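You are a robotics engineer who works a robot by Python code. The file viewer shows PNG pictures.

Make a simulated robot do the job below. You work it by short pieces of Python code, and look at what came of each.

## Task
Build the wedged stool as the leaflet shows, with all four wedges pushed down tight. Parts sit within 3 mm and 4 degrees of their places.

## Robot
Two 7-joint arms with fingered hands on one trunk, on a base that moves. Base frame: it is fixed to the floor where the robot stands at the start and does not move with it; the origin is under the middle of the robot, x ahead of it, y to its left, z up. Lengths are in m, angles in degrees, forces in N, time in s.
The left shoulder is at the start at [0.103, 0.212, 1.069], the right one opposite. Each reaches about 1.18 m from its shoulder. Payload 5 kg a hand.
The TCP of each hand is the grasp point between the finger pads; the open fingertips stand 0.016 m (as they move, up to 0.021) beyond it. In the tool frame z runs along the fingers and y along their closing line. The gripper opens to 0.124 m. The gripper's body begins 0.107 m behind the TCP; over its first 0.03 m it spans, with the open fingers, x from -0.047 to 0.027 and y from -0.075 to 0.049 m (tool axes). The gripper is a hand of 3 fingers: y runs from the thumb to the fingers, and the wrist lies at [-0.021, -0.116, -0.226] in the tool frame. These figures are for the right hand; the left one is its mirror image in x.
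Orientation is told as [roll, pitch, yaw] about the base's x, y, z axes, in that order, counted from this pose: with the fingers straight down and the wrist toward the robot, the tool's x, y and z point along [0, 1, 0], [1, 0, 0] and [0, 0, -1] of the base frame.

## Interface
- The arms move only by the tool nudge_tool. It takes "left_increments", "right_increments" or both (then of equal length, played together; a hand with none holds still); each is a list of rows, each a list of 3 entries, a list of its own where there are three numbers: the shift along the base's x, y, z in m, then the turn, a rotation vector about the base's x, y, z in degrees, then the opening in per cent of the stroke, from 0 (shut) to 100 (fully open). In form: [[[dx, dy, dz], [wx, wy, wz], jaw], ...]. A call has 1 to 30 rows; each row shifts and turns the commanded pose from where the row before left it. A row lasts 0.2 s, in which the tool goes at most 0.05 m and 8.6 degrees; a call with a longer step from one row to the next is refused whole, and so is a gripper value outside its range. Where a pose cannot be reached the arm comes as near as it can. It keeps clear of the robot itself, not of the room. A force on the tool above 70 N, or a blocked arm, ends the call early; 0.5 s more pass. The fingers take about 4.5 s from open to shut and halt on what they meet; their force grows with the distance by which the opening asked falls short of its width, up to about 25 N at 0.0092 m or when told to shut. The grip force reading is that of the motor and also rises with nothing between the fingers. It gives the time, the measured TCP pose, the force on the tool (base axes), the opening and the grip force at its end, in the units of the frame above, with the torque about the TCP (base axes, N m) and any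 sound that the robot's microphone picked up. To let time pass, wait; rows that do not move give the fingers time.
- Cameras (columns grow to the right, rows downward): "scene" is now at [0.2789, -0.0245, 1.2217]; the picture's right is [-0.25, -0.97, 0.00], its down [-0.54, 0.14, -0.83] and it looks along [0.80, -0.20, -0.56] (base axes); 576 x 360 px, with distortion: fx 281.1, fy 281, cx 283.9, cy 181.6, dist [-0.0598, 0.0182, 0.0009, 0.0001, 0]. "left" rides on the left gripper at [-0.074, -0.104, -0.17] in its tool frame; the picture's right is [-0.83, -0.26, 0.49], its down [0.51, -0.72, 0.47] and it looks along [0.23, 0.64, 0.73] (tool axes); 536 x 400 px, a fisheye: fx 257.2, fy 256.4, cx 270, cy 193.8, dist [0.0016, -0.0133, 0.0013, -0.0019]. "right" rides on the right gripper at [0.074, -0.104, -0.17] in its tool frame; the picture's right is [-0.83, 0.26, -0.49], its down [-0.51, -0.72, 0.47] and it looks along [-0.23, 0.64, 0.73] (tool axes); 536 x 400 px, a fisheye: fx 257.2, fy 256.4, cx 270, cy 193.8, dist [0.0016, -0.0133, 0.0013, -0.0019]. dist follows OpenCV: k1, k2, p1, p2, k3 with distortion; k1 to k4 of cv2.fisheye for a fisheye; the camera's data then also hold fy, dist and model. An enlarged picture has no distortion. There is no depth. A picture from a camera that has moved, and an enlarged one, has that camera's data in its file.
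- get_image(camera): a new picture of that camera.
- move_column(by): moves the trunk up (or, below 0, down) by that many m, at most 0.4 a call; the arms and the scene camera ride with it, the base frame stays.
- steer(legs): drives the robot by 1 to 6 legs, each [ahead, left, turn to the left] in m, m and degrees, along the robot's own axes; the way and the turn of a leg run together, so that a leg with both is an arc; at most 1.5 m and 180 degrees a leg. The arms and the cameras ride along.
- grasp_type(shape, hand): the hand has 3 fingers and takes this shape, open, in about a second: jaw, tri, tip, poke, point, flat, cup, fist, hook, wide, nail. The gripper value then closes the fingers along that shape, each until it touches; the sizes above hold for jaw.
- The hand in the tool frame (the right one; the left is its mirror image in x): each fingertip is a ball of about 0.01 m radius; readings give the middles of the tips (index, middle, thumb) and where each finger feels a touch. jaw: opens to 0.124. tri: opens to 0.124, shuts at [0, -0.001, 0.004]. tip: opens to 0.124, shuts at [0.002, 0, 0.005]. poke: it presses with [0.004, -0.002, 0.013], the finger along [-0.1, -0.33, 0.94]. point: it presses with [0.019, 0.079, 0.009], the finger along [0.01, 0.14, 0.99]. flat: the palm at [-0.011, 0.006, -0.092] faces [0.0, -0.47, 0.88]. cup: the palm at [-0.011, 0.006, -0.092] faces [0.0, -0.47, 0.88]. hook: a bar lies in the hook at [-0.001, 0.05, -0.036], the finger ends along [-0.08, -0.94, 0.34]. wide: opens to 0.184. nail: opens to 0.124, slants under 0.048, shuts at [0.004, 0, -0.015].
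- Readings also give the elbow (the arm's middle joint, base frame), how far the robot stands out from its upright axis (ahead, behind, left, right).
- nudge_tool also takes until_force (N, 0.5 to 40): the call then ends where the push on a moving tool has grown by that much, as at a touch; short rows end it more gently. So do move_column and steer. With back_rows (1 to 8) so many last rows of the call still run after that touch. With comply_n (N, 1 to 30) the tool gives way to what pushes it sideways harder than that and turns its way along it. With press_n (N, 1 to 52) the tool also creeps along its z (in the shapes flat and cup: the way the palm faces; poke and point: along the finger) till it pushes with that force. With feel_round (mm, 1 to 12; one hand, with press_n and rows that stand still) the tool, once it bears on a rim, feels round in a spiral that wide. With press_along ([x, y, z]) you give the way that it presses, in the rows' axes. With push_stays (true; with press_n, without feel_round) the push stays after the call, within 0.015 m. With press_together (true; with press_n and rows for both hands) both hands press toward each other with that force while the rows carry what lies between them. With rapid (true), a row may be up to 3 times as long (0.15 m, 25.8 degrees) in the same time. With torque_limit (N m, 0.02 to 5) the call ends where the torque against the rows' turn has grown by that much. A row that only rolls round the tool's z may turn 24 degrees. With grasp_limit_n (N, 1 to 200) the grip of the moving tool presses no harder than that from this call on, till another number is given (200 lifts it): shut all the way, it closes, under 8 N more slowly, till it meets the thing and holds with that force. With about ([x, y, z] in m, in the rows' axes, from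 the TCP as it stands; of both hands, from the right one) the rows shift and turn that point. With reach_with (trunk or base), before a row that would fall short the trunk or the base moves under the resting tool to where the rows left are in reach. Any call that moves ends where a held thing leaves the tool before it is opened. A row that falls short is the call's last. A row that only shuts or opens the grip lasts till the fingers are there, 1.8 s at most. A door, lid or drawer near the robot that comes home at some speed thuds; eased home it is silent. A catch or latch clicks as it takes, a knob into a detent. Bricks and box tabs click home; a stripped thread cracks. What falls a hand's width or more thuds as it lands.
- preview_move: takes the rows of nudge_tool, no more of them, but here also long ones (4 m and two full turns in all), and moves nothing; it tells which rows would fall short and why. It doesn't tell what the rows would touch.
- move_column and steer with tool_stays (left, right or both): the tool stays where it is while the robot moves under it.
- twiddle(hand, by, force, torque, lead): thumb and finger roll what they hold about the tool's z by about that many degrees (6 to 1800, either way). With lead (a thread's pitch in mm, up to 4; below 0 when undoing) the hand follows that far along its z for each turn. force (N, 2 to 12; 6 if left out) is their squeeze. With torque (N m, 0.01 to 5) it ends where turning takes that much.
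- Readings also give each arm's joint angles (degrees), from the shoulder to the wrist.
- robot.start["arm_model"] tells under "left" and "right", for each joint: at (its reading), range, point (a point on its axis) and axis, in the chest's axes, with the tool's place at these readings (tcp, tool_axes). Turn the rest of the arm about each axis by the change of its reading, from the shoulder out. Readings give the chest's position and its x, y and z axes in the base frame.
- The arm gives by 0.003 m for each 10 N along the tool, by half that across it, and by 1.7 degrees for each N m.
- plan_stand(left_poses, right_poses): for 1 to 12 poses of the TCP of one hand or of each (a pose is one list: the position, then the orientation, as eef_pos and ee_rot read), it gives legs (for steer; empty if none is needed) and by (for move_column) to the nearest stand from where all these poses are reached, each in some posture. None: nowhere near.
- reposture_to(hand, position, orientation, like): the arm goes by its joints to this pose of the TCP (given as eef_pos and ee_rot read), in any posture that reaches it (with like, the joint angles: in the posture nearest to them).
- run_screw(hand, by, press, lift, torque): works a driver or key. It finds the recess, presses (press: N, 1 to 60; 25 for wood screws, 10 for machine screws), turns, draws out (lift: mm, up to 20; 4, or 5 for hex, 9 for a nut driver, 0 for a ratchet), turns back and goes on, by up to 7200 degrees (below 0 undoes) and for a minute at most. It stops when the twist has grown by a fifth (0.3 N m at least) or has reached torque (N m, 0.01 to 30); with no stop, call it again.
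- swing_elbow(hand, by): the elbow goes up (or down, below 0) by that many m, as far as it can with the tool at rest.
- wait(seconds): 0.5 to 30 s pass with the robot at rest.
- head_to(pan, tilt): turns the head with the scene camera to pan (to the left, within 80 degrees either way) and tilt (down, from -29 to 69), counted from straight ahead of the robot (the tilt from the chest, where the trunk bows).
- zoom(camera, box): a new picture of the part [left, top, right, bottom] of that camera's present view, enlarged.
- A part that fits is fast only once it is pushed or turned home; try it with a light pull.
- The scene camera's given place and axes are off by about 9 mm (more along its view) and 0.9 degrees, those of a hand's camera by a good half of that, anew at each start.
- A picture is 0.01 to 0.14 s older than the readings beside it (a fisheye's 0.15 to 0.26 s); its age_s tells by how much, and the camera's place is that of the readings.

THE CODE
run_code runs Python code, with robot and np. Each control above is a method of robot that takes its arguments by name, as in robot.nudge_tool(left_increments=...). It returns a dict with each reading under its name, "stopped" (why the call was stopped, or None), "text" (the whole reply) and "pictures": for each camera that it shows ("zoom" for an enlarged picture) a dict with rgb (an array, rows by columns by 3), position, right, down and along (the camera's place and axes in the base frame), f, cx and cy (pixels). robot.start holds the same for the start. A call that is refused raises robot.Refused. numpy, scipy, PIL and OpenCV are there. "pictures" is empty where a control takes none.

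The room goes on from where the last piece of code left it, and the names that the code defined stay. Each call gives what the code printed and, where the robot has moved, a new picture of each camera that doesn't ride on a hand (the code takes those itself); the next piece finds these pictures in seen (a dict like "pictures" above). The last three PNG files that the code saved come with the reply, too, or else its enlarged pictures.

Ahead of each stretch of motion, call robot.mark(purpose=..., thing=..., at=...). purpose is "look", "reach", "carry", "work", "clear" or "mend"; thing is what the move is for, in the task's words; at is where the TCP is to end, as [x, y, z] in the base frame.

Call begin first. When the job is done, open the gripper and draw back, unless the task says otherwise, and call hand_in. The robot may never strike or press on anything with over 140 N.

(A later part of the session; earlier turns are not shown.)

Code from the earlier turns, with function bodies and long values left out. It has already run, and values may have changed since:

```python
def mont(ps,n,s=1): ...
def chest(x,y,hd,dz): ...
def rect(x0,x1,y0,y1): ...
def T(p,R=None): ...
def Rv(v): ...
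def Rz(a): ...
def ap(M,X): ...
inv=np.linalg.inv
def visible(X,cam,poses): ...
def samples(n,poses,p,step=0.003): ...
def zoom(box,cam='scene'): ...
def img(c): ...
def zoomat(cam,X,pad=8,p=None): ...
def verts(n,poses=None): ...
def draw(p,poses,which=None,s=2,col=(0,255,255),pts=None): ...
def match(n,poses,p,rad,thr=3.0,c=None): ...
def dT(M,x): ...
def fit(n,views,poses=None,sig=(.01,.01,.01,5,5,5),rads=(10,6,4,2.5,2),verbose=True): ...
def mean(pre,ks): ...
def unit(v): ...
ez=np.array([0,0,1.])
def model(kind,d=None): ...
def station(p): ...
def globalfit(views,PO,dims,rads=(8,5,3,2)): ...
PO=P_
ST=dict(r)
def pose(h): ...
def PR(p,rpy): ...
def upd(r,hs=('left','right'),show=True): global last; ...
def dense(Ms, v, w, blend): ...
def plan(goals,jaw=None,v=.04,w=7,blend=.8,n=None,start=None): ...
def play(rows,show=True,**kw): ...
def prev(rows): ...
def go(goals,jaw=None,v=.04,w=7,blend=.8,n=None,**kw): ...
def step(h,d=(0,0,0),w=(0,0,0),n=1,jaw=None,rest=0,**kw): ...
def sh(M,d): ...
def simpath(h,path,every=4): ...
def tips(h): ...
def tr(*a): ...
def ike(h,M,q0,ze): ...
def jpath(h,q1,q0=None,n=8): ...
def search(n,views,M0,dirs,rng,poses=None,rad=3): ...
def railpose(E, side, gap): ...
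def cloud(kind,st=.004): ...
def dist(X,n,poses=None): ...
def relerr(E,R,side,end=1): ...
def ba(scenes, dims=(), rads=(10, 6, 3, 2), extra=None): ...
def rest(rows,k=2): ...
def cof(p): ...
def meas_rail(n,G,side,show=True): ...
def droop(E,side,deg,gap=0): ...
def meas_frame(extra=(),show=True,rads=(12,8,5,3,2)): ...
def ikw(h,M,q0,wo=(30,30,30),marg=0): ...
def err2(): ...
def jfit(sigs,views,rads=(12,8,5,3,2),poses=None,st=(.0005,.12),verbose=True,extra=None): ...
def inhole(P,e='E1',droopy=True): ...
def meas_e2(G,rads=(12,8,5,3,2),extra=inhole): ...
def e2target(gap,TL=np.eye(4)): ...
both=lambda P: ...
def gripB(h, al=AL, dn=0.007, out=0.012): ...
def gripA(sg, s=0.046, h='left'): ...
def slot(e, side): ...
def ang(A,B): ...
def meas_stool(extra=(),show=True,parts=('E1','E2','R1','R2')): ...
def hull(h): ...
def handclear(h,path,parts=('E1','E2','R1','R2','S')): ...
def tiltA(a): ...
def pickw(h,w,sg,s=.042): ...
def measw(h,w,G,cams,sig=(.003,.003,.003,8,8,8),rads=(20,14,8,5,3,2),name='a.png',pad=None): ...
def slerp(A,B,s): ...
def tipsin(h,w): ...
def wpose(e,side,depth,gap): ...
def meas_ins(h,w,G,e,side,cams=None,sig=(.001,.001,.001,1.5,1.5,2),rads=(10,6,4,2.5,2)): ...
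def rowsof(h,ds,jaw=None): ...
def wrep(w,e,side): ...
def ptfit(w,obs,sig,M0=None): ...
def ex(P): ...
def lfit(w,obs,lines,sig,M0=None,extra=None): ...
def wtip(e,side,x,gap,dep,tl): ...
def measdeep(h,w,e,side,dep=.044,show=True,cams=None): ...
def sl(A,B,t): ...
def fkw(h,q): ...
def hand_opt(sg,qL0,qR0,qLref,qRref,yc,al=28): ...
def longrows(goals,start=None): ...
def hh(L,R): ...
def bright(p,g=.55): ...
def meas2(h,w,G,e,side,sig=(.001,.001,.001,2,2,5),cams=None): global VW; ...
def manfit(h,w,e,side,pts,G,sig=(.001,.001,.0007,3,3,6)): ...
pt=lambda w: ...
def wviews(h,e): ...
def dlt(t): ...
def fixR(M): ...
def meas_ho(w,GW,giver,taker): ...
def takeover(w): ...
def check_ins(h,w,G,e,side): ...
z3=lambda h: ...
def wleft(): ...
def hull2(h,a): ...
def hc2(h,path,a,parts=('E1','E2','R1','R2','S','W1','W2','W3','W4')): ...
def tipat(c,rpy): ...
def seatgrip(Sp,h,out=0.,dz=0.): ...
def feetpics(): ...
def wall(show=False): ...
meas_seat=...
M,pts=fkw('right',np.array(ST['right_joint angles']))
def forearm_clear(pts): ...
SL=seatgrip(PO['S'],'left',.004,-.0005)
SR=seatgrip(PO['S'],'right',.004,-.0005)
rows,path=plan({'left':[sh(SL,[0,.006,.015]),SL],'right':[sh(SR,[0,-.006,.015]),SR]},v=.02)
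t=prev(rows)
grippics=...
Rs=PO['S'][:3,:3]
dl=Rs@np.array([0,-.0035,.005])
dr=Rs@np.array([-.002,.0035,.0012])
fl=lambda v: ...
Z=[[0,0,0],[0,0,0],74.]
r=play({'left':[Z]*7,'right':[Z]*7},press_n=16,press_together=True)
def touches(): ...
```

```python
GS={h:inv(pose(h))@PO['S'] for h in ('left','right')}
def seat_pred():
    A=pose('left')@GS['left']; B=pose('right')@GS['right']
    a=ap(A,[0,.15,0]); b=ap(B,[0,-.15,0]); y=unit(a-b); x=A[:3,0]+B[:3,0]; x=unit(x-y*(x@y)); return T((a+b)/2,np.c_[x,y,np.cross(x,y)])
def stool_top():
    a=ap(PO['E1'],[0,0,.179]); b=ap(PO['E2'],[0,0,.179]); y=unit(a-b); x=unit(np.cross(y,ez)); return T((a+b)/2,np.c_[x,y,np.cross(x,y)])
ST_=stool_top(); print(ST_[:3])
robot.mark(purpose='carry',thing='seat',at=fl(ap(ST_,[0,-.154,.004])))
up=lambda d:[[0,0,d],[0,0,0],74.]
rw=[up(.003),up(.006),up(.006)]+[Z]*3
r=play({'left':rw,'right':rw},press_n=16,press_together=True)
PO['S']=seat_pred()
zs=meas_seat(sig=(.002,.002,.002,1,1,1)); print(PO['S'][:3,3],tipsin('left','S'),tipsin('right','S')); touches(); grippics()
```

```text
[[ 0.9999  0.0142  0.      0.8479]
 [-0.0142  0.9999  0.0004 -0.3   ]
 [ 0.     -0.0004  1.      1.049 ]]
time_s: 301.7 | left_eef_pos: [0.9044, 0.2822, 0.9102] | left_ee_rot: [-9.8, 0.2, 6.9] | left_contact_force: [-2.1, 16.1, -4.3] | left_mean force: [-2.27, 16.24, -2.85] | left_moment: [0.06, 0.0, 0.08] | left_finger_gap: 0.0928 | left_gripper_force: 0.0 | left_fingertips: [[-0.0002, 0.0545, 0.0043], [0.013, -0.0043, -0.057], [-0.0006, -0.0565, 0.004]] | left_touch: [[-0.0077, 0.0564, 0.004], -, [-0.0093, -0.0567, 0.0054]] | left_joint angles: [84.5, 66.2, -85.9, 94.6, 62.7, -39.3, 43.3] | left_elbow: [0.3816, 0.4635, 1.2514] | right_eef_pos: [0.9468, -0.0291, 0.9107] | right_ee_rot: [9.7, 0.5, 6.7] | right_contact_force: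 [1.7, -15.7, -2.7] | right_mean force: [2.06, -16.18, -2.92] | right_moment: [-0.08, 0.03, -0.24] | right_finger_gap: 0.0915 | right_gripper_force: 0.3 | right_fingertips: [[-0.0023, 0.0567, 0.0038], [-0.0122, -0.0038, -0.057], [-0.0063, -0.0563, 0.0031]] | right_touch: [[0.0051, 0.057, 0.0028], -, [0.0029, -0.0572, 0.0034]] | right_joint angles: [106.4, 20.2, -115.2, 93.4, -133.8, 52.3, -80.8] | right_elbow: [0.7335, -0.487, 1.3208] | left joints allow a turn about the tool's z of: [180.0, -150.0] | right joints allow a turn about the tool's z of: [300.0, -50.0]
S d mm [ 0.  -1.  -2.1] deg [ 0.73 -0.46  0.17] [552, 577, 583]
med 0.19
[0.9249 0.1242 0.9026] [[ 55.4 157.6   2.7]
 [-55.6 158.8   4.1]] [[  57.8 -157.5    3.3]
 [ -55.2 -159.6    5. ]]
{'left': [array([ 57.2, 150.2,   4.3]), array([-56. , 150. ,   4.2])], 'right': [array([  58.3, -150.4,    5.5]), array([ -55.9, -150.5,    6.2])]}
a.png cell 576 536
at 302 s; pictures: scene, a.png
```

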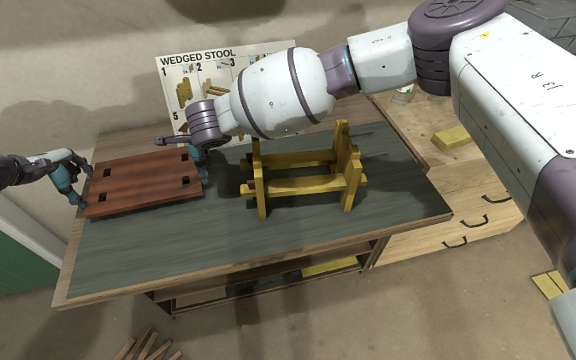

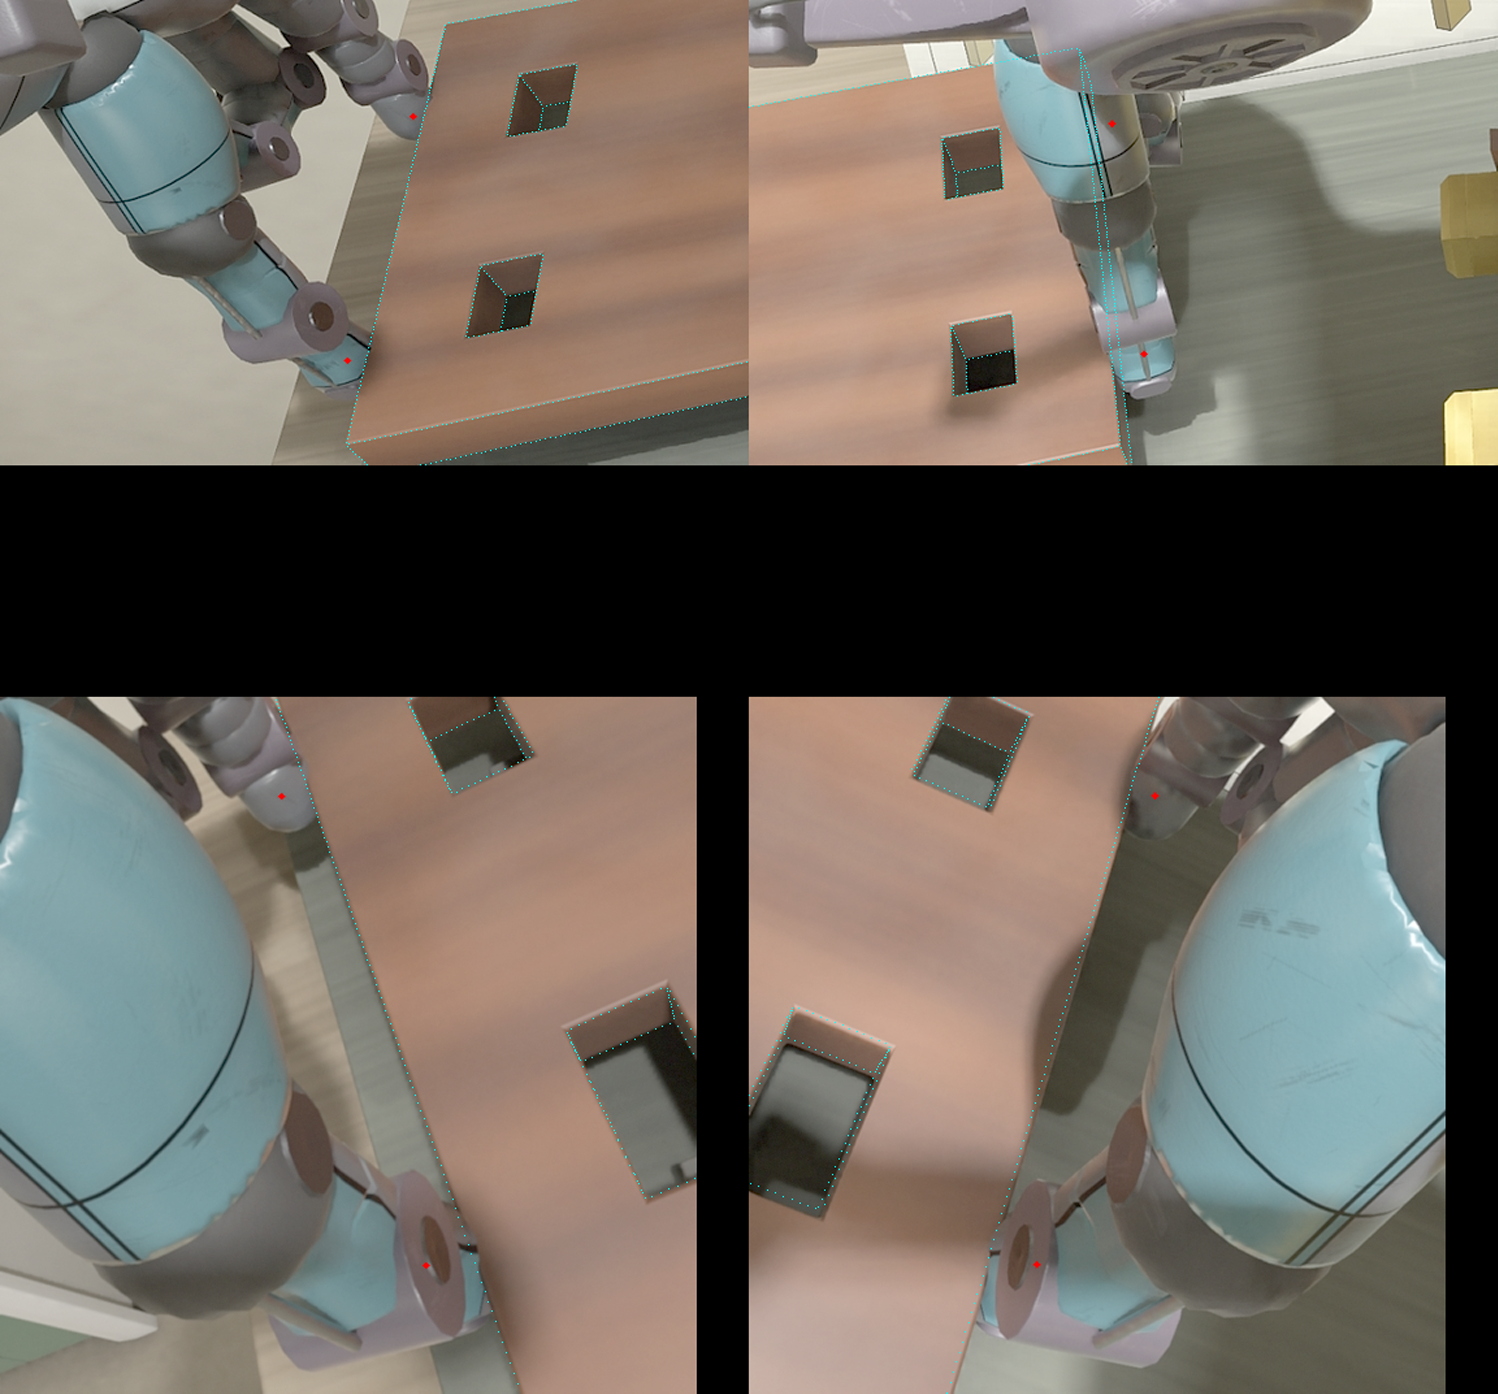

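```python
robot.mark(purpose='mend',thing='seat',at=[.9468,-.0291,.889])
rl=[up(-.005),up(-.005),up(-.004),up(-.003),up(-.003),up(-.003),up(-.002)]; rr_=[up(-.005),up(-.005),up(-.004),up(-.003),up(-.003),up(-.002),up(-.002)]
r=play({'left':rl+[Z],'right':rr_+[Z]},press_n=16,press_together=True)
PO['S']=T([.9245,.1255,.8907],Rz(7.3))
zs=meas_seat(sig=(.002,.002,.0005,.2,.2,1)); print(PO['S'][:3,3],tipsin('left','S'),tipsin('right','S'),[(z['dc'][:3]*1000).round(1) for z in zs]); touches(); grippics()
```

```text
time_s: 303.8 | left_eef_pos: [0.9043, 0.2816, 0.8926] | left_ee_rot: [-9.9, 0.0, 6.9] | left_contact_force: [-1.9, 17.0, 6.4] | left_moment: [0.0, -0.01, 0.08] | left_finger_gap: 0.0941 | left_gripper_force: 0.9 | left_fingertips: [[0.0, 0.0553, 0.0047], [0.013, -0.0043, -0.057], [-0.0006, -0.0565, 0.004]] | left_touch: [[-0.006, 0.057, 0.0031], -, [-0.0086, -0.0571, 0.0045]] | left_joint angles: [82.7, 65.4, -85.9, 93.2, 61.7, -37.4, 43.5] | left_elbow: [0.3803, 0.457, 1.2438] | right_eef_pos: [0.947, -0.0292, 0.8913] | right_ee_rot: [9.9, 0.0, 6.7] | right_contact_force: [0.8, -15.8, 6.6] | right_moment: [0.0, -0.07, -0.23] | right_finger_gap: 0.0914 | right_gripper_force: 0.3 | right_fingertips: [[-0.0023, 0.0567, 0.0038], [-0.0122, -0.0038, -0.057], [-0.0063, -0.0563, 0.0031]] | right_touch: [[0.0055, 0.0567, 0.0017], -, [0.0026, -0.0572, 0.0031]] | right_joint angles: [104.6, 19.9, -115.4, 92.2, -136.0, 51.5, -80.0] | right_elbow: [0.7312, -0.4848, 1.303] | left joints allow a turn about the tool's z of: [180.0, -150.0] | right joints allow a turn about the tool's z of: [300.0, -100.0]
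S d mm [ 0.5 -0.7 -0.1] deg [-0.01 -0.05  0.47] [540, 569, 581]
med 0.19
[0.925  0.1248 0.8906] [[ 56.  156.5  -2.6]
 [-55.8 157.8  -1.7]] [[  57.7 -158.2   -3.5]
 [ -55.4 -160.2   -3.4]] [array([ 0.1,  0.1, -0.4]), array([-0.8,  0.1, -0.2]), array([0.4, 0.1, 0.4])]
{'left': [array([ 57.6, 150.9,  -0. ]), array([-56.5, 149.8,  -0.9])], 'right': [array([  57.8, -150.9,   -0.1]), array([ -56.1, -151.4,   -1.9])]}
a.png cell 576 536
at 304 s; pictures: scene, a.png
```

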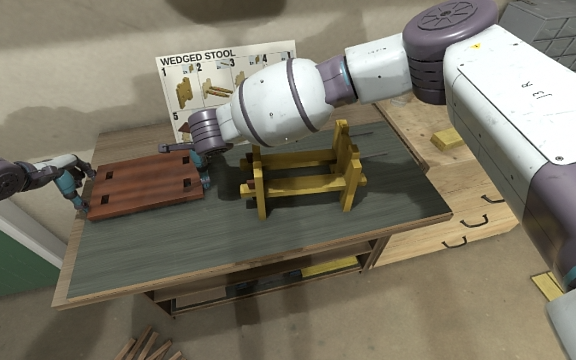

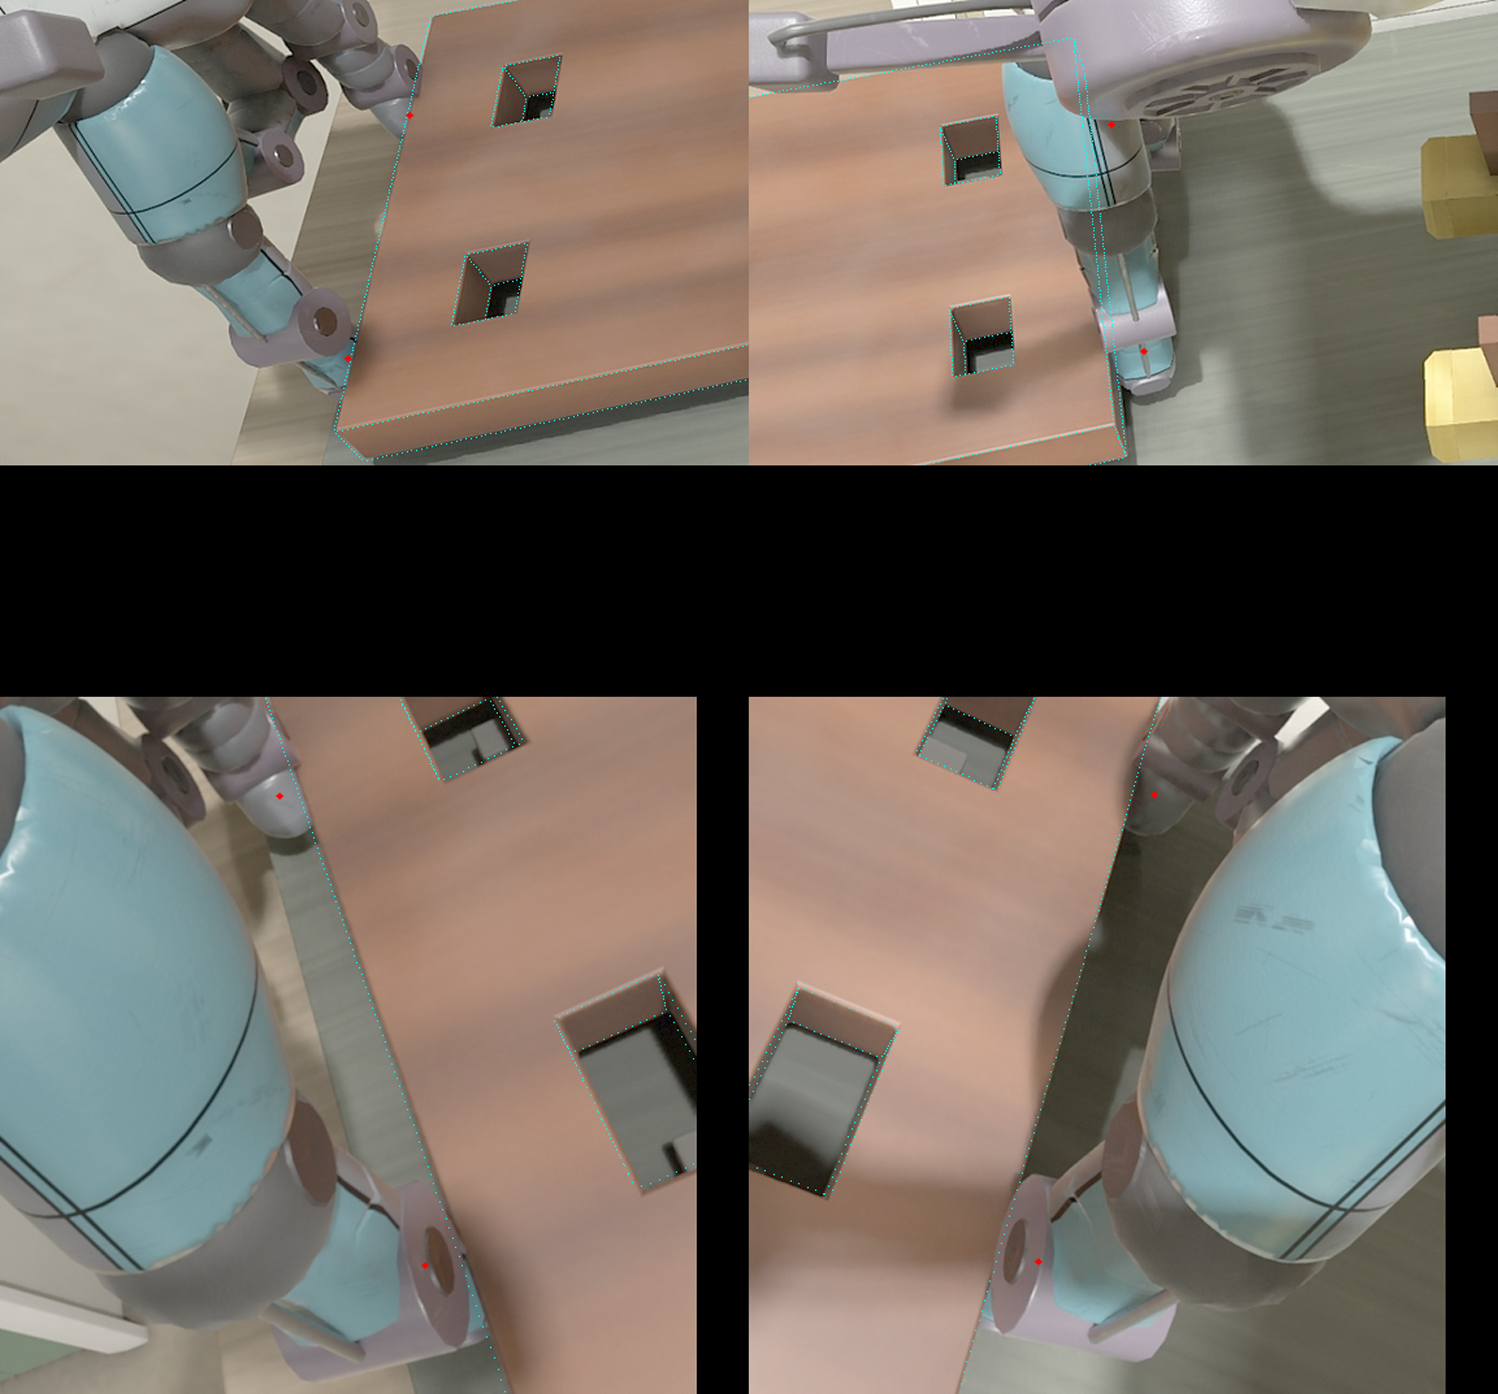

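```python
robot.mark(purpose='carry',thing='seat',at=fl(ap(ST_,[0,-.154,.004])))
r=play({'left':[[[0,0,0],[0,0,.1],74.]]*2+[Z]*3,'right':[[[0,0,0],[0,0,-.45],74.]]*2+[Z]*3},press_n=26,press_together=True)
zs=meas_seat(sig=(.002,.002,.0005,.2,.2,1)); print(tipsin('left','S'),tipsin('right','S')); touches(); grippics()
```

```text
time_s: 305.0 | left_eef_pos: [0.9049, 0.278, 0.8913] | left_ee_rot: [-9.7, -0.2, 7.9] | left_contact_force: [-4.3, 21.5, 4.6] | left_mean force: [-3.49, 20.2, 5.17] | left_moment: [0.05, -0.08, 0.62] | left_finger_gap: 0.0933 | left_gripper_force: 0.6 | left_fingertips: [[0.0036, 0.0556, 0.0051], [0.0122, -0.0036, -0.0594], [0.0046, -0.0565, 0.0026]] | left_touch: [[-0.0047, 0.0557, 0.003], -, [-0.0043, -0.0569, 0.0055]] | left_joint angles: [82.5, 65.1, -85.6, 93.7, 59.6, -38.3, 46.1] | left_elbow: [0.3799, 0.4574, 1.2412] | right_eef_pos: [0.9463, -0.0269, 0.8914] | right_ee_rot: [9.7, -0.2, 5.4] | right_contact_force: [1.1, -28.3, 7.1] | right_mean force: [1.52, -25.34, 6.73] | right_moment: [0.03, -0.1, -0.41] | right_finger_gap: 0.091 | right_gripper_force: 0.6 | right_fingertips: [[-0.0023, 0.0567, 0.0038], [-0.0122, -0.0038, -0.057], [-0.0092, -0.0548, 0.0025]] | right_touch: [[0.0038, 0.0565, 0.0019], -, [0.0002, -0.0567, 0.0025]] | right_joint angles: [104.4, 19.3, -115.2, 91.9, -136.2, 53.0, -78.8] | right_elbow: [0.7336, -0.4801, 1.3015] | left joints allow a turn about the tool's z of: [180.0, -150.0] | right joints allow a turn about the tool's z of: [300.0, -100.0]
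S d mm [ 0.2 -0.4 -0.1] deg [ 0.01  0.01 -0.05] [534, 572, 572]
med 0.2
[[ 56.1 157.9  -4.7]
 [-56.  158.9  -2.7]] [[  57.2 -156.6   -3.1]
 [ -54.5 -159.1   -3.3]]
{'left': [array([ 56.2, 150. ,  -1.2]), array([-56.3, 149.7,  -4.1])], 'right': [array([  57.2, -150.9,   -0.2]), array([ -56. , -149.8,   -1.7])]}
a.png cell 576 536
at 305 s; pictures: scene, a.png
```

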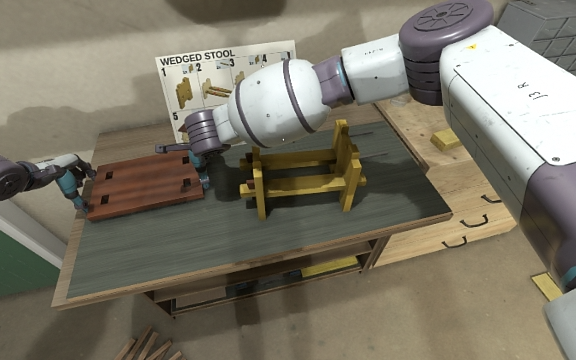

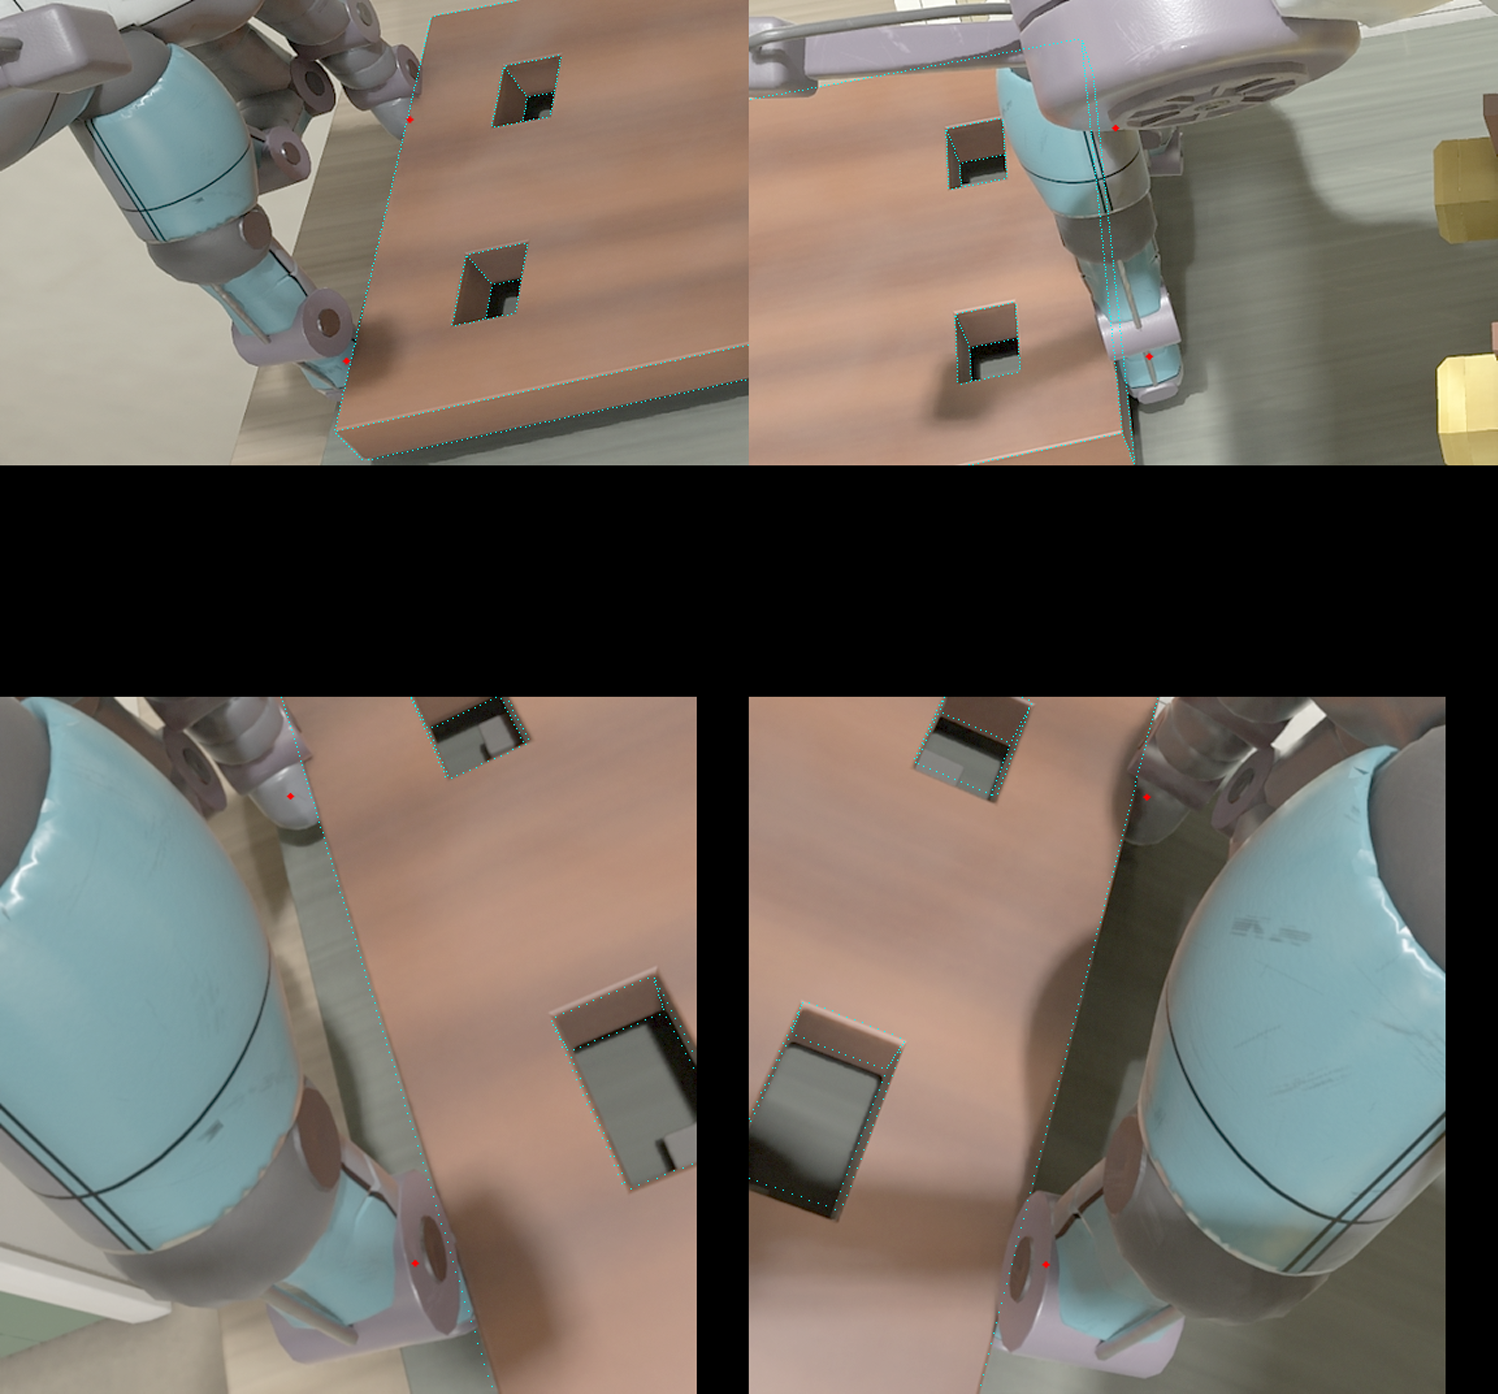

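```python
def seatgrip2(Sp,h,out=0.,dz=0.,dx=-.0275,rl=12):
    s=1 if h=='left' else -1; yw=np.degrees(np.arctan2(Sp[1,0],Sp[0,0]))
    return tipat(ap(Sp,[dx,s*(.15+.0085+out),dz]),(-s*rl,0,yw-s*.8))
SL=seatgrip2(PO['S'],'left',.004,-.003); SR=seatgrip2(PO['S'],'right',.004,-.003)
print([(ze,forearm_clear(fkw('right',ike('right',sh(SR,[0,-.005,0]),ST['right_joint angles'],ze)[0])[1])) for ze in (1.25,1.3,1.35)])
robot.mark(purpose='mend',thing='seat',at=fl(SR[:3,3]))
yv=PO['S'][:3,1]
r=play({'left':[[fl(yv*.006+[0,0,.001]),[0,0,0],80.]]*2+[[[0,0,0],[0,0,0],80.]],'right':[[fl(-yv*.008+[0,0,.001]),[0,0,0],80.]]*2+[[[0,0,0],[0,0,0],80.]]})
zs=meas_seat(sig=(.002,.002,.0005,.2,.2,1)); print(tipsin('left','S'),tipsin('right','S')); touches(); grippics()
```

```text
[(1.25, 0.028), (1.3, 0.023), (1.35, 0.022)]
time_s: 306.1 | left_eef_pos: [0.9051, 0.2825, 0.8907] | left_ee_rot: [-10.0, 0.0, 7.1] | left_contact_force: [0.4, 6.8, 0.3] | left_moment: [0.02, 0.0, 0.01] | left_finger_gap: 0.1011 | left_gripper_force: 1.4 | left_fingertips: [[0.001, 0.0603, 0.0051], [0.0129, -0.0043, -0.0574], [0.001, -0.0608, 0.004]] | left_touch: [[-0.008, 0.0602, 0.0032], -, [-0.0079, -0.061, 0.0049]] | left_joint angles: [82.5, 65.4, -85.5, 93.4, 61.4, -37.8, 43.8] | left_elbow: [0.3818, 0.4584, 1.2412] | right_eef_pos: [0.9452, -0.0331, 0.8917] | right_ee_rot: [10.0, -0.1, 6.8] | right_contact_force: [1.4, -5.1, -1.0] | right_moment: [-0.02, -0.01, 0.13] | right_finger_gap: 0.101 | right_gripper_force: 0.1 | right_fingertips: [[-0.0001, 0.0585, 0.0055], [-0.013, -0.0046, -0.0569], [-0.0021, -0.0607, 0.0041]] | right_touch: [[0.0088, 0.0583, 0.0046], -, [0.0073, -0.0609, 0.0045]] | right_joint angles: [104.6, 20.6, -115.3, 92.9, -136.4, 51.7, -79.8] | right_elbow: [0.7321, -0.491, 1.3035] |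 left joints allow a turn about the tool's z of: [180.0, -150.0] | right joints allow a turn about the tool's z of: [300.0, -100.0]
S d mm [-0.3 -0.2 -0.2] deg [-0.04 -0.04 -0.33] [553, 573, 577]
med 0.18
[[ 61.1 159.4  -4.8]
 [-60.  160.2  -3.5]] [[  58.4 -158.2   -4.1]
 [ -60.8 -159.2   -3.2]]
{'left': [array([ 60.9, 150.9,  -1.3]), array([-60.3, 151.3,  -2.9])], 'right': [array([  58.3, -149.6,   -1.7]), array([ -60.9, -149.9,   -1.9])]}
a.png cell 576 536
at 306 s; pictures: scene, a.png
```

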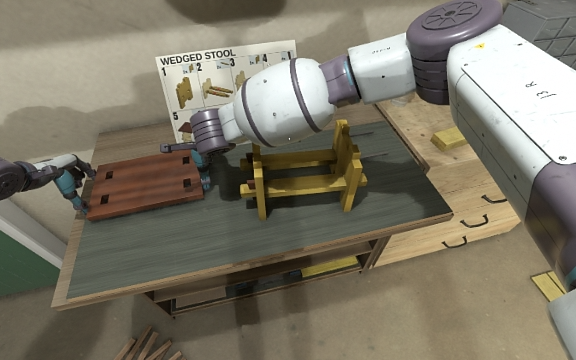

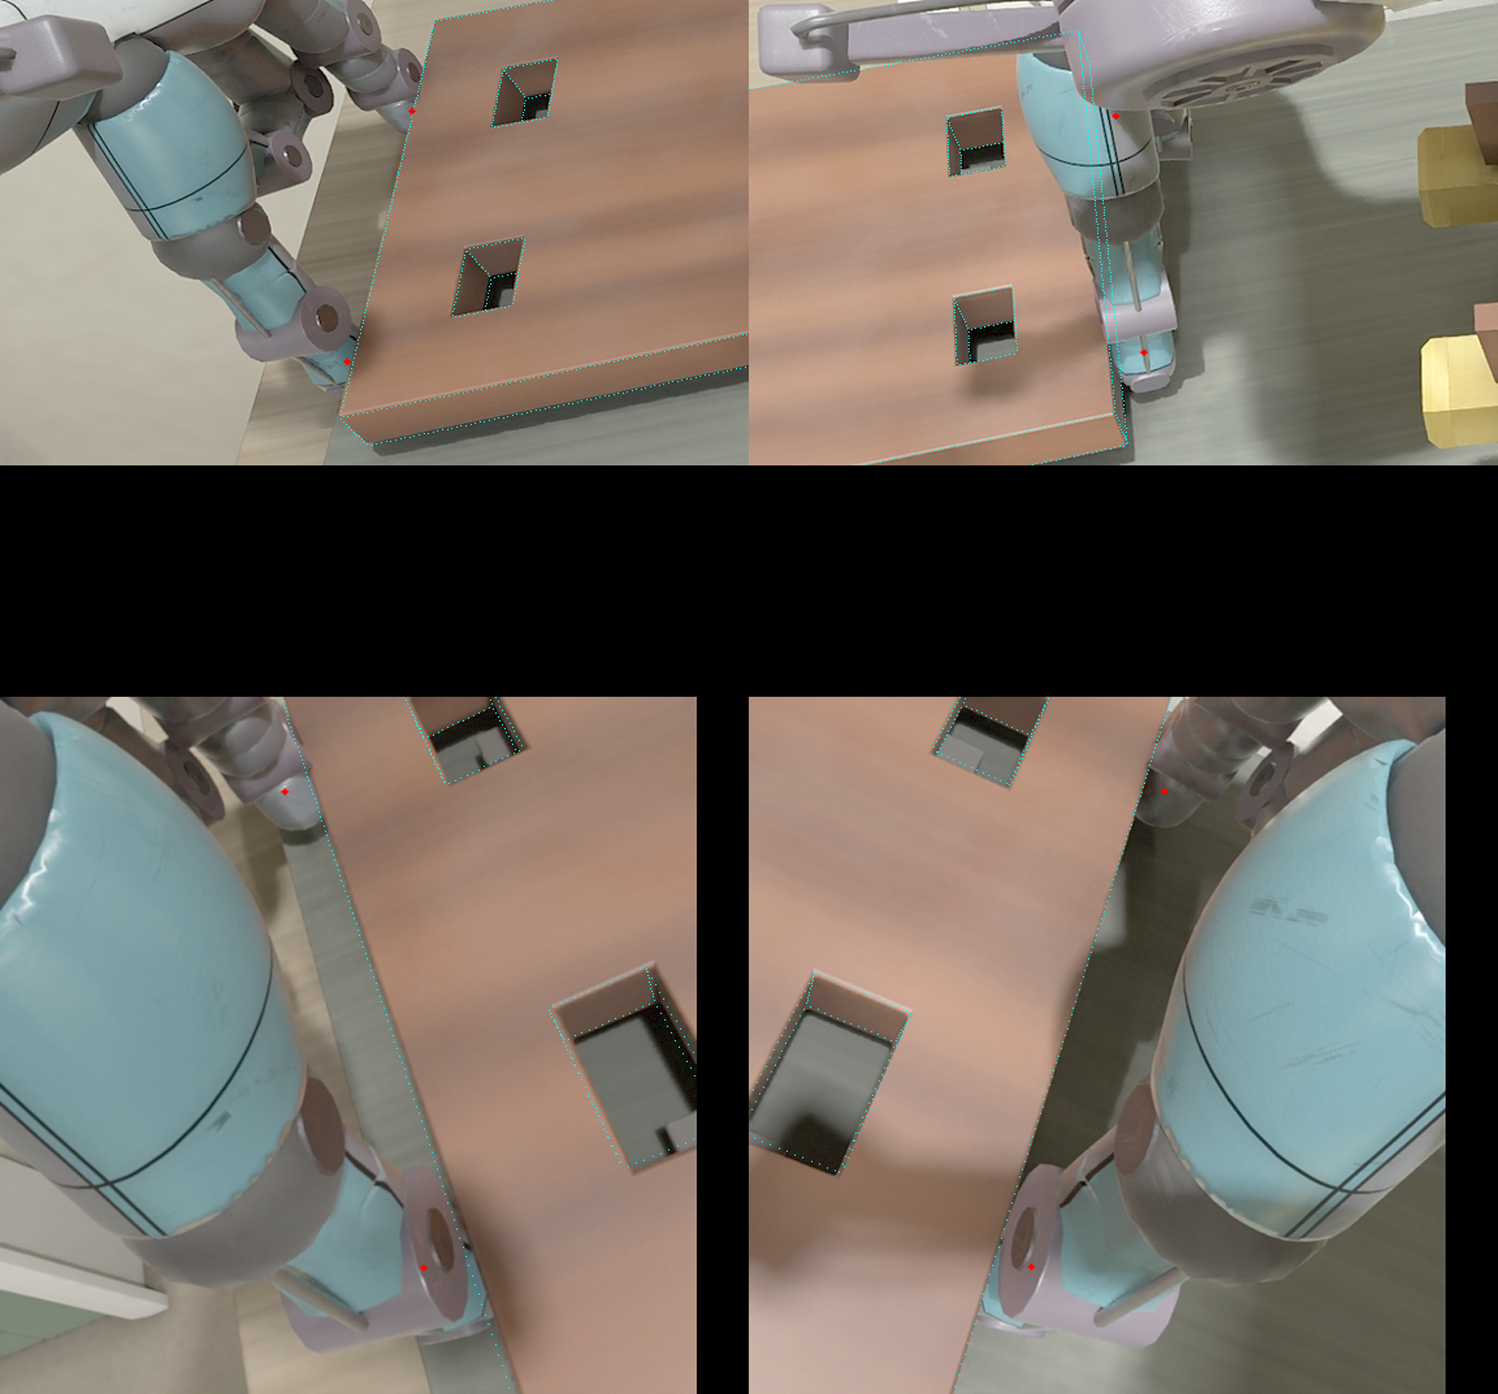

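```python
yv=PO['S'][:3,1]
r=play({'left':[[fl(yv*.0035),[0,0,0],83.]]*2,'right':[[fl(-yv*.004),[0,0,0],83.]]*2})
SL=seatgrip2(PO['S'],'left',.004,-.003); SR=seatgrip2(PO['S'],'right',.004,-.003,rl=11)
if 'left_touch' not in ST['text'] and 'right_touch' not in ST['text']:
    rows,path=plan({'left':SL,'right':SR},jaw={'left':52,'right':52},n=4)
    r=play(rest(rows,3))
    print(forearm_clear(fkw('right',np.array(ST['right_joint angles']))[1]))
zs=meas_seat(sig=(.002,.002,.0005,.2,.2,1)); print(tipsin('left','S'),tipsin('right','S')); touches(); grippics()
```

```text
time_s: 307.0 | left_eef_pos: [0.9039, 0.2858, 0.8932] | left_ee_rot: [-10.1, 0.1, 6.8] | left_contact_force: [0.1, 0.2, 0.1] | left_moment: [0.0, -0.02, -0.01] | left_finger_gap: 0.1019 | left_gripper_force: 0.1 | left_fingertips: [[-0.0001, 0.0607, 0.0048], [0.0129, -0.0043, -0.0574], [0.0002, -0.0633, 0.003]] | left_joint angles: [82.4, 65.6, -85.4, 93.0, 62.5, -37.4, 42.5] | left_elbow: [0.3796, 0.4584, 1.2431] | right_eef_pos: [0.9457, -0.0393, 0.8918] | right_ee_rot: [10.1, 0.0, 6.8] | right_contact_force: [-0.2, 0.0, -0.8] | right_moment: [-0.01, -0.01, 0.02] | right_finger_gap: 0.1024 | right_gripper_force: 0.0 | right_fingertips: [[-0.0004, 0.0609, 0.004], [-0.013, -0.0046, -0.0569], [0.0015, -0.0632, 0.004]] | right_joint angles: [104.6, 21.3, -115.4, 93.3, -136.4, 51.4, -80.0] | right_elbow: [0.7328, -0.4978, 1.306] | left joints allow a turn about the tool's z of: [180.0, -150.0] | right joints allow a turn about the tool's z of: [300.0, -100.0]
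time_s: 308.9 | left_eef_pos: [0.8763, 0.2816, 0.8889] | left_ee_rot: [-11.6, 0.1, 6.5] | left_contact_force: [-0.1, 0.7, -0.5] | left_mean force: [-0.36, -0.13, -0.14] | left_moment: [-0.03, 0.03, -0.01] | left_finger_gap: 0.0662 | left_gripper_force: 0.0 | left_fingertips: [[-0.001, 0.0416, 0.005], [0.0129, -0.0043, -0.0574], [-0.0002, -0.0452, 0.0039]] | left_joint angles: [80.6, 68.6, -85.0, 96.6, 62.5, -35.6, 43.4] | left_elbow: [0.3552, 0.4665, 1.247] | right_eef_pos: [0.92, -0.0402, 0.8902] | right_ee_rot: [11.0, 0.3, 7.9] | right_contact_force: [0.5, 1.0, -1.2] | right_mean force: [-0.14, 0.23, 0.21] | right_moment: [-0.02, 0.05, -0.03] | right_finger_gap: 0.0649 | right_gripper_force: 0.0 | right_fingertips: [[-0.0001, 0.0414, 0.0049], [-0.013, -0.0046, -0.0569], [-0.0002, -0.0441, 0.0021]] | right_joint angles: [104.2, 22.8, -115.1, 97.2, -138.5, 52.1, -78.2] | right_elbow: [0.7262, -0.5097, 1.3017] | left joints allow a turn about the tool's z of: [10.0, -150.0] | right joints allow a turn about the tool's z of: [300.0, -100.0]
0.031
S d mm [-0.5 -0.1  0.1] deg [-0.01  0.04 -0.59] [562, 547, 556]
med 0.15
[[ 12.5 160.   -6.2]
 [-74.3 161.4  -5. ]] [[  17.5 -160.9   -5.4]
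 [ -67.9 -163.2   -2.2]]
{}
a.png cell 576 536
at 309 s; pictures: scene, a.png
```

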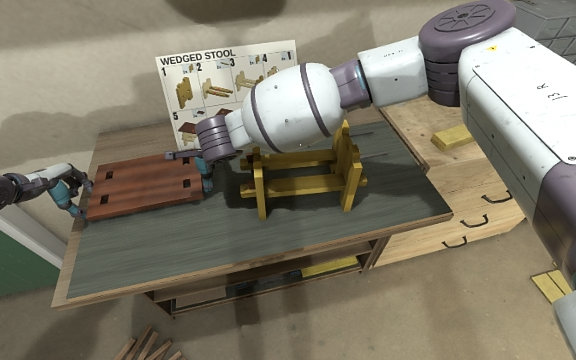

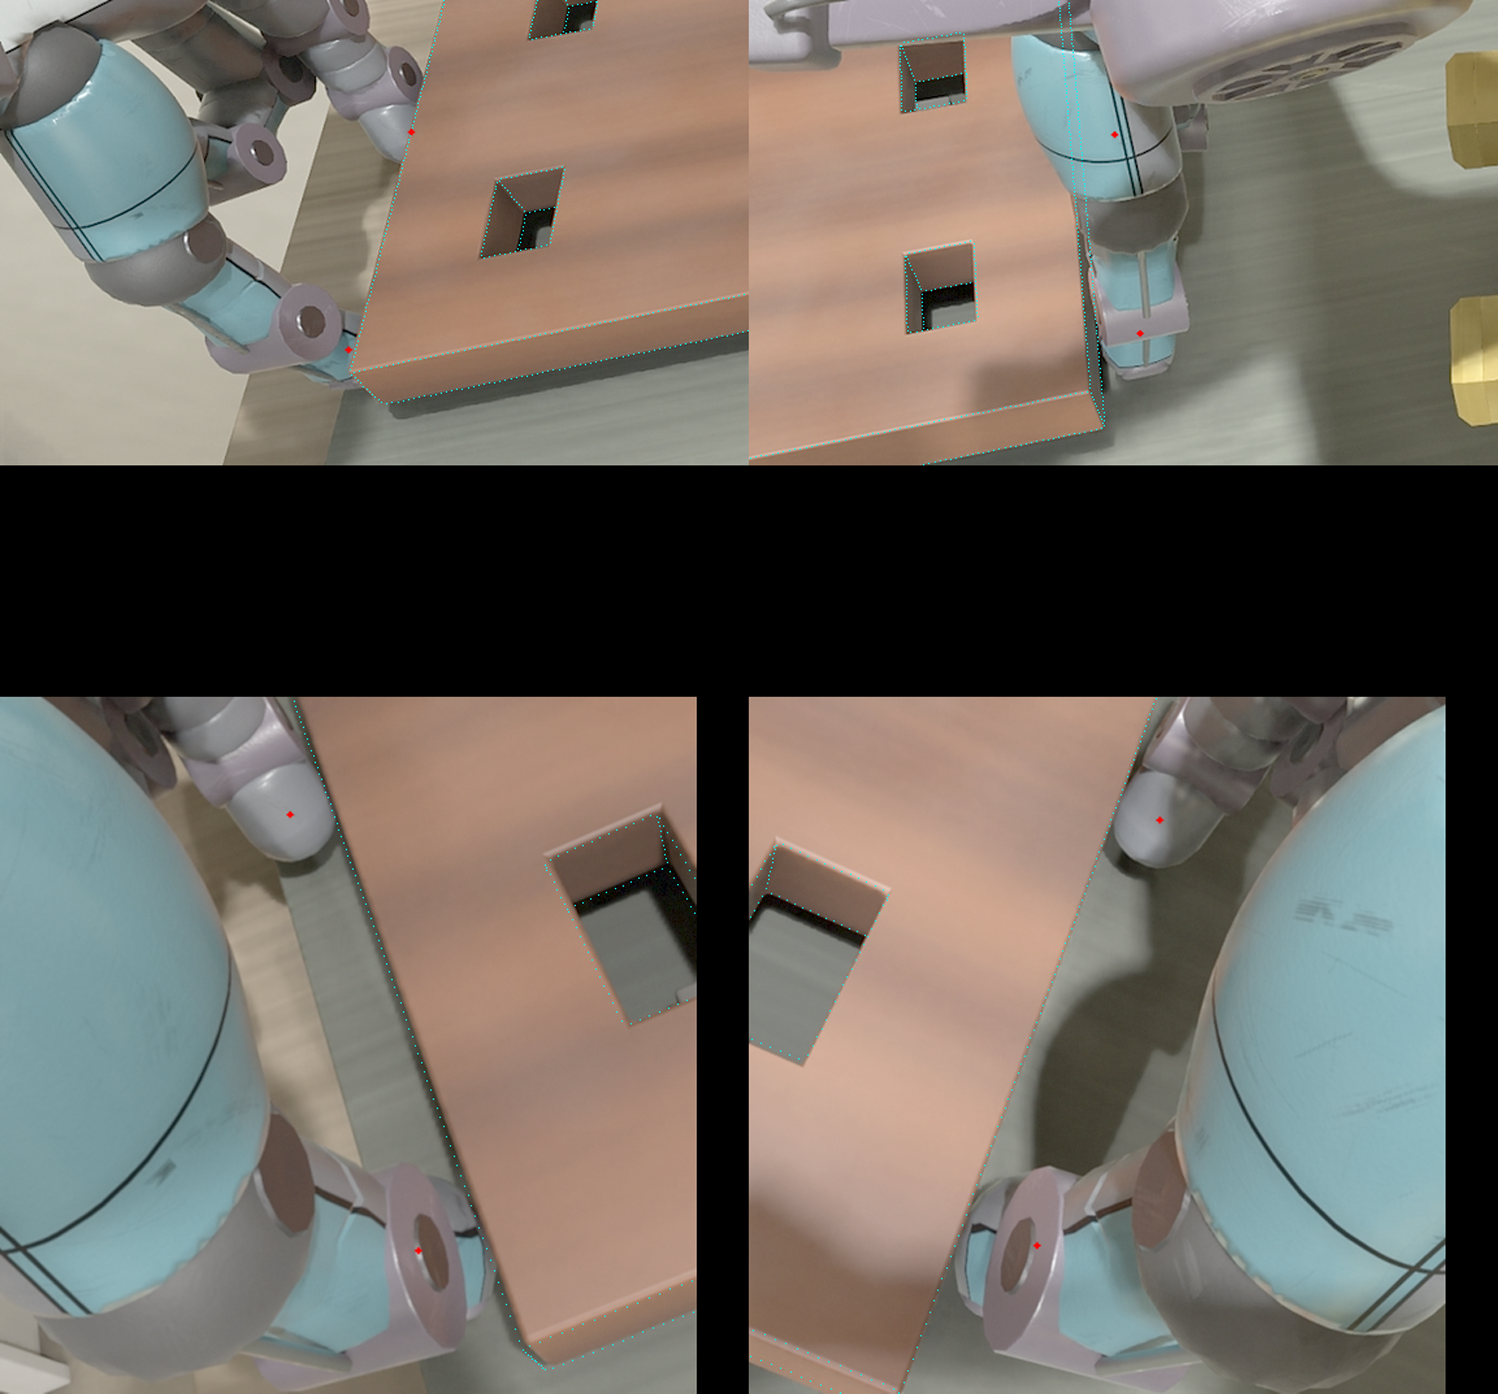

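```python
Rs=PO['S'][:3,:3]; J=52.; Z=[[0,0,0],[0,0,0],J]; up=lambda d:[[0,0,d],[0,0,0],J]
robot.mark(purpose='carry',thing='seat',at=fl(ap(ST_,[-.027,-.154,.0])))
r=play({'left':[[fl(Rs@np.array([.002,-.001,.001])),[0,0,0],J]],'right':[[fl(Rs@np.array([-.001,.002,0])),[0,0,0],J]]},show=False)
r=play({'left':[Z]*6,'right':[Z]*6},press_n=21,press_together=True)
zs=meas_seat(sig=(.002,.002,.0005,.2,.2,1)); print(tipsin('left','S'),tipsin('right','S')); touches()
GS={h:inv(pose(h))@PO['S'] for h in ('left','right')}; ref={h:zoomat(h,ap(PO['S'],[[-.095,s*.16,0],[.03,s*.16,0],[.03,s*.09,0],[-.095,s*.09,0]]),5) for h,s in (('left',1),('right',-1))}
ok=all(h+'_touch' in ST['text'] and ST[h+'_touch'][0] is not None and ST[h+'_touch'][2] is not None for h in ('left','right'))
if ok:
    rw=[up(.003),up(.006),up(.006)]+[Z]*3
    r=play({'left':rw,'right':rw},press_n=21,press_together=True)
    PO['S']=seat_pred()
    zs=meas_seat(sig=(.002,.002,.002,1,1,1)); print(PO['S'][:3,3],tipsin('left','S'),tipsin('right','S')); touches()
grippics()
```

```text
time_s: 311.3 | left_eef_pos: [0.8791, 0.2781, 0.8904] | left_ee_rot: [-11.4, 0.3, 7.4] | left_contact_force: [-4.1, 20.8, 1.1] | left_mean force: [-2.7, 15.32, 0.14] | left_moment: [0.03, 0.1, 0.2] | left_finger_gap: 0.0655 | left_gripper_force: 0.0 | left_fingertips: [[0.0008, 0.0425, 0.0047], [0.0129, -0.0043, -0.0574], [0.0037, -0.0431, 0.0039]] | left_touch: [[-0.0056, 0.0422, 0.0063], -, [-0.0054, -0.0435, 0.0061]] | left_joint angles: [80.5, 68.0, -84.4, 96.9, 60.7, -37.2, 45.6] | left_elbow: [0.3586, 0.4682, 1.2435] | right_eef_pos: [0.9184, -0.0339, 0.8904] | right_ee_rot: [10.8, 0.4, 6.7] | right_contact_force: [1.5, -22.4, 1.8] | right_mean force: [0.75, -16.09, 1.69] | right_moment: [-0.05, 0.05, -0.29] | right_finger_gap: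 0.0644 | right_gripper_force: 0.1 | right_fingertips: [[-0.0011, 0.0417, 0.0046], [-0.013, -0.0046, -0.0569], [-0.0032, -0.0433, 0.0037]] | right_touch: [[0.0055, 0.0431, 0.0051], -, [0.0055, -0.0433, 0.0053]] | right_joint angles: [104.0, 21.7, -114.8, 96.7, -138.3, 53.6, -77.4] | right_elbow: [0.7296, -0.4979, 1.3001] | left joints allow a turn about the tool's z of: [10.0, -150.0] | right joints allow a turn about the tool's z of: [300.0, -110.0]
S d mm [0.  0.9 0.1] deg [0.   0.05 0.34] [538, 562, 576]
med 0.16
[[ 16.5 157.7  -5. ]
 [-69.1 160.3  -4.4]] [[  16.  -157.3   -5.3]
 [ -69.  -158.9   -4.2]]
{'left': [array([ 16.3, 151.1,  -5.3]), array([-69.4, 151. ,  -4.7])], 'right': [array([  17.4, -150.8,   -4.5]), array([ -69. , -150.1,   -4.1])]}
time_s: 313.0 | left_eef_pos: [0.8796, 0.2801, 0.9032] | left_ee_rot: [-11.1, 0.3, 7.0] | left_contact_force: [-2.6, 21.4, -2.6] | left_mean force: [-2.6, 21.66, -2.98] | left_moment: [0.09, 0.07, 0.09] | left_finger_gap: 0.0647 | left_gripper_force: 0.1 | left_fingertips: [[-0.0003, 0.0428, 0.0054], [0.0129, -0.0043, -0.0574], [0.0012, -0.0434, 0.0026]] | left_touch: [[-0.0072, 0.0418, 0.0071], -, [-0.0064, -0.0427, 0.005]] | left_joint angles: [81.2, 68.6, -83.9, 97.6, 61.9, -38.2, 44.4] | left_elbow: [0.3555, 0.4693, 1.2505] | right_eef_pos: [0.9201, -0.034, 0.9022] | right_ee_rot: [10.6, 0.5, 7.3] | right_contact_force: [2.3, -21.9, -3.1] | right_mean force: [2.81, -21.64, -2.9] | right_moment: [-0.11, 0.09, -0.09] | right_finger_gap: 0.0641 | right_gripper_force: 0.0 | right_fingertips: [[0.0, 0.0416, 0.0053], [-0.013, -0.0046, -0.0569], [-0.0011, -0.0434, 0.0033]] | right_touch: [[0.0069, 0.0431, 0.0055], -, [0.0069, -0.0425, 0.006]] | right_joint angles: [105.1, 22.1, -114.5, 97.5, -137.0, 53.7, -78.6] | right_elbow: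 [0.7295, -0.5026, 1.3089] | left joints allow a turn about the tool's z of: [180.0, -150.0] | right joints allow a turn about the tool's z of: [300.0, -60.0]
S d mm [-0.4  0.2  0.3] deg [-0.23  0.41 -0.08] [525, 580, 606]
med 0.16
[0.9251 0.1261 0.9031] [[ 17.1 157.   -5.1]
 [-69.1 159.4  -3. ]] [[  16.5 -157.2   -6.4]
 [ -68.5 -158.7   -4.6]]
{'left': [array([ 16.1, 149.9,  -5.5]), array([-68.4, 151.4,  -3.9])], 'right': [array([  18. , -150.3,   -5.3]), array([ -67.6, -150.4,   -5.8])]}
a.png cell 576 536
at 313 s; pictures: scene, a.png
```

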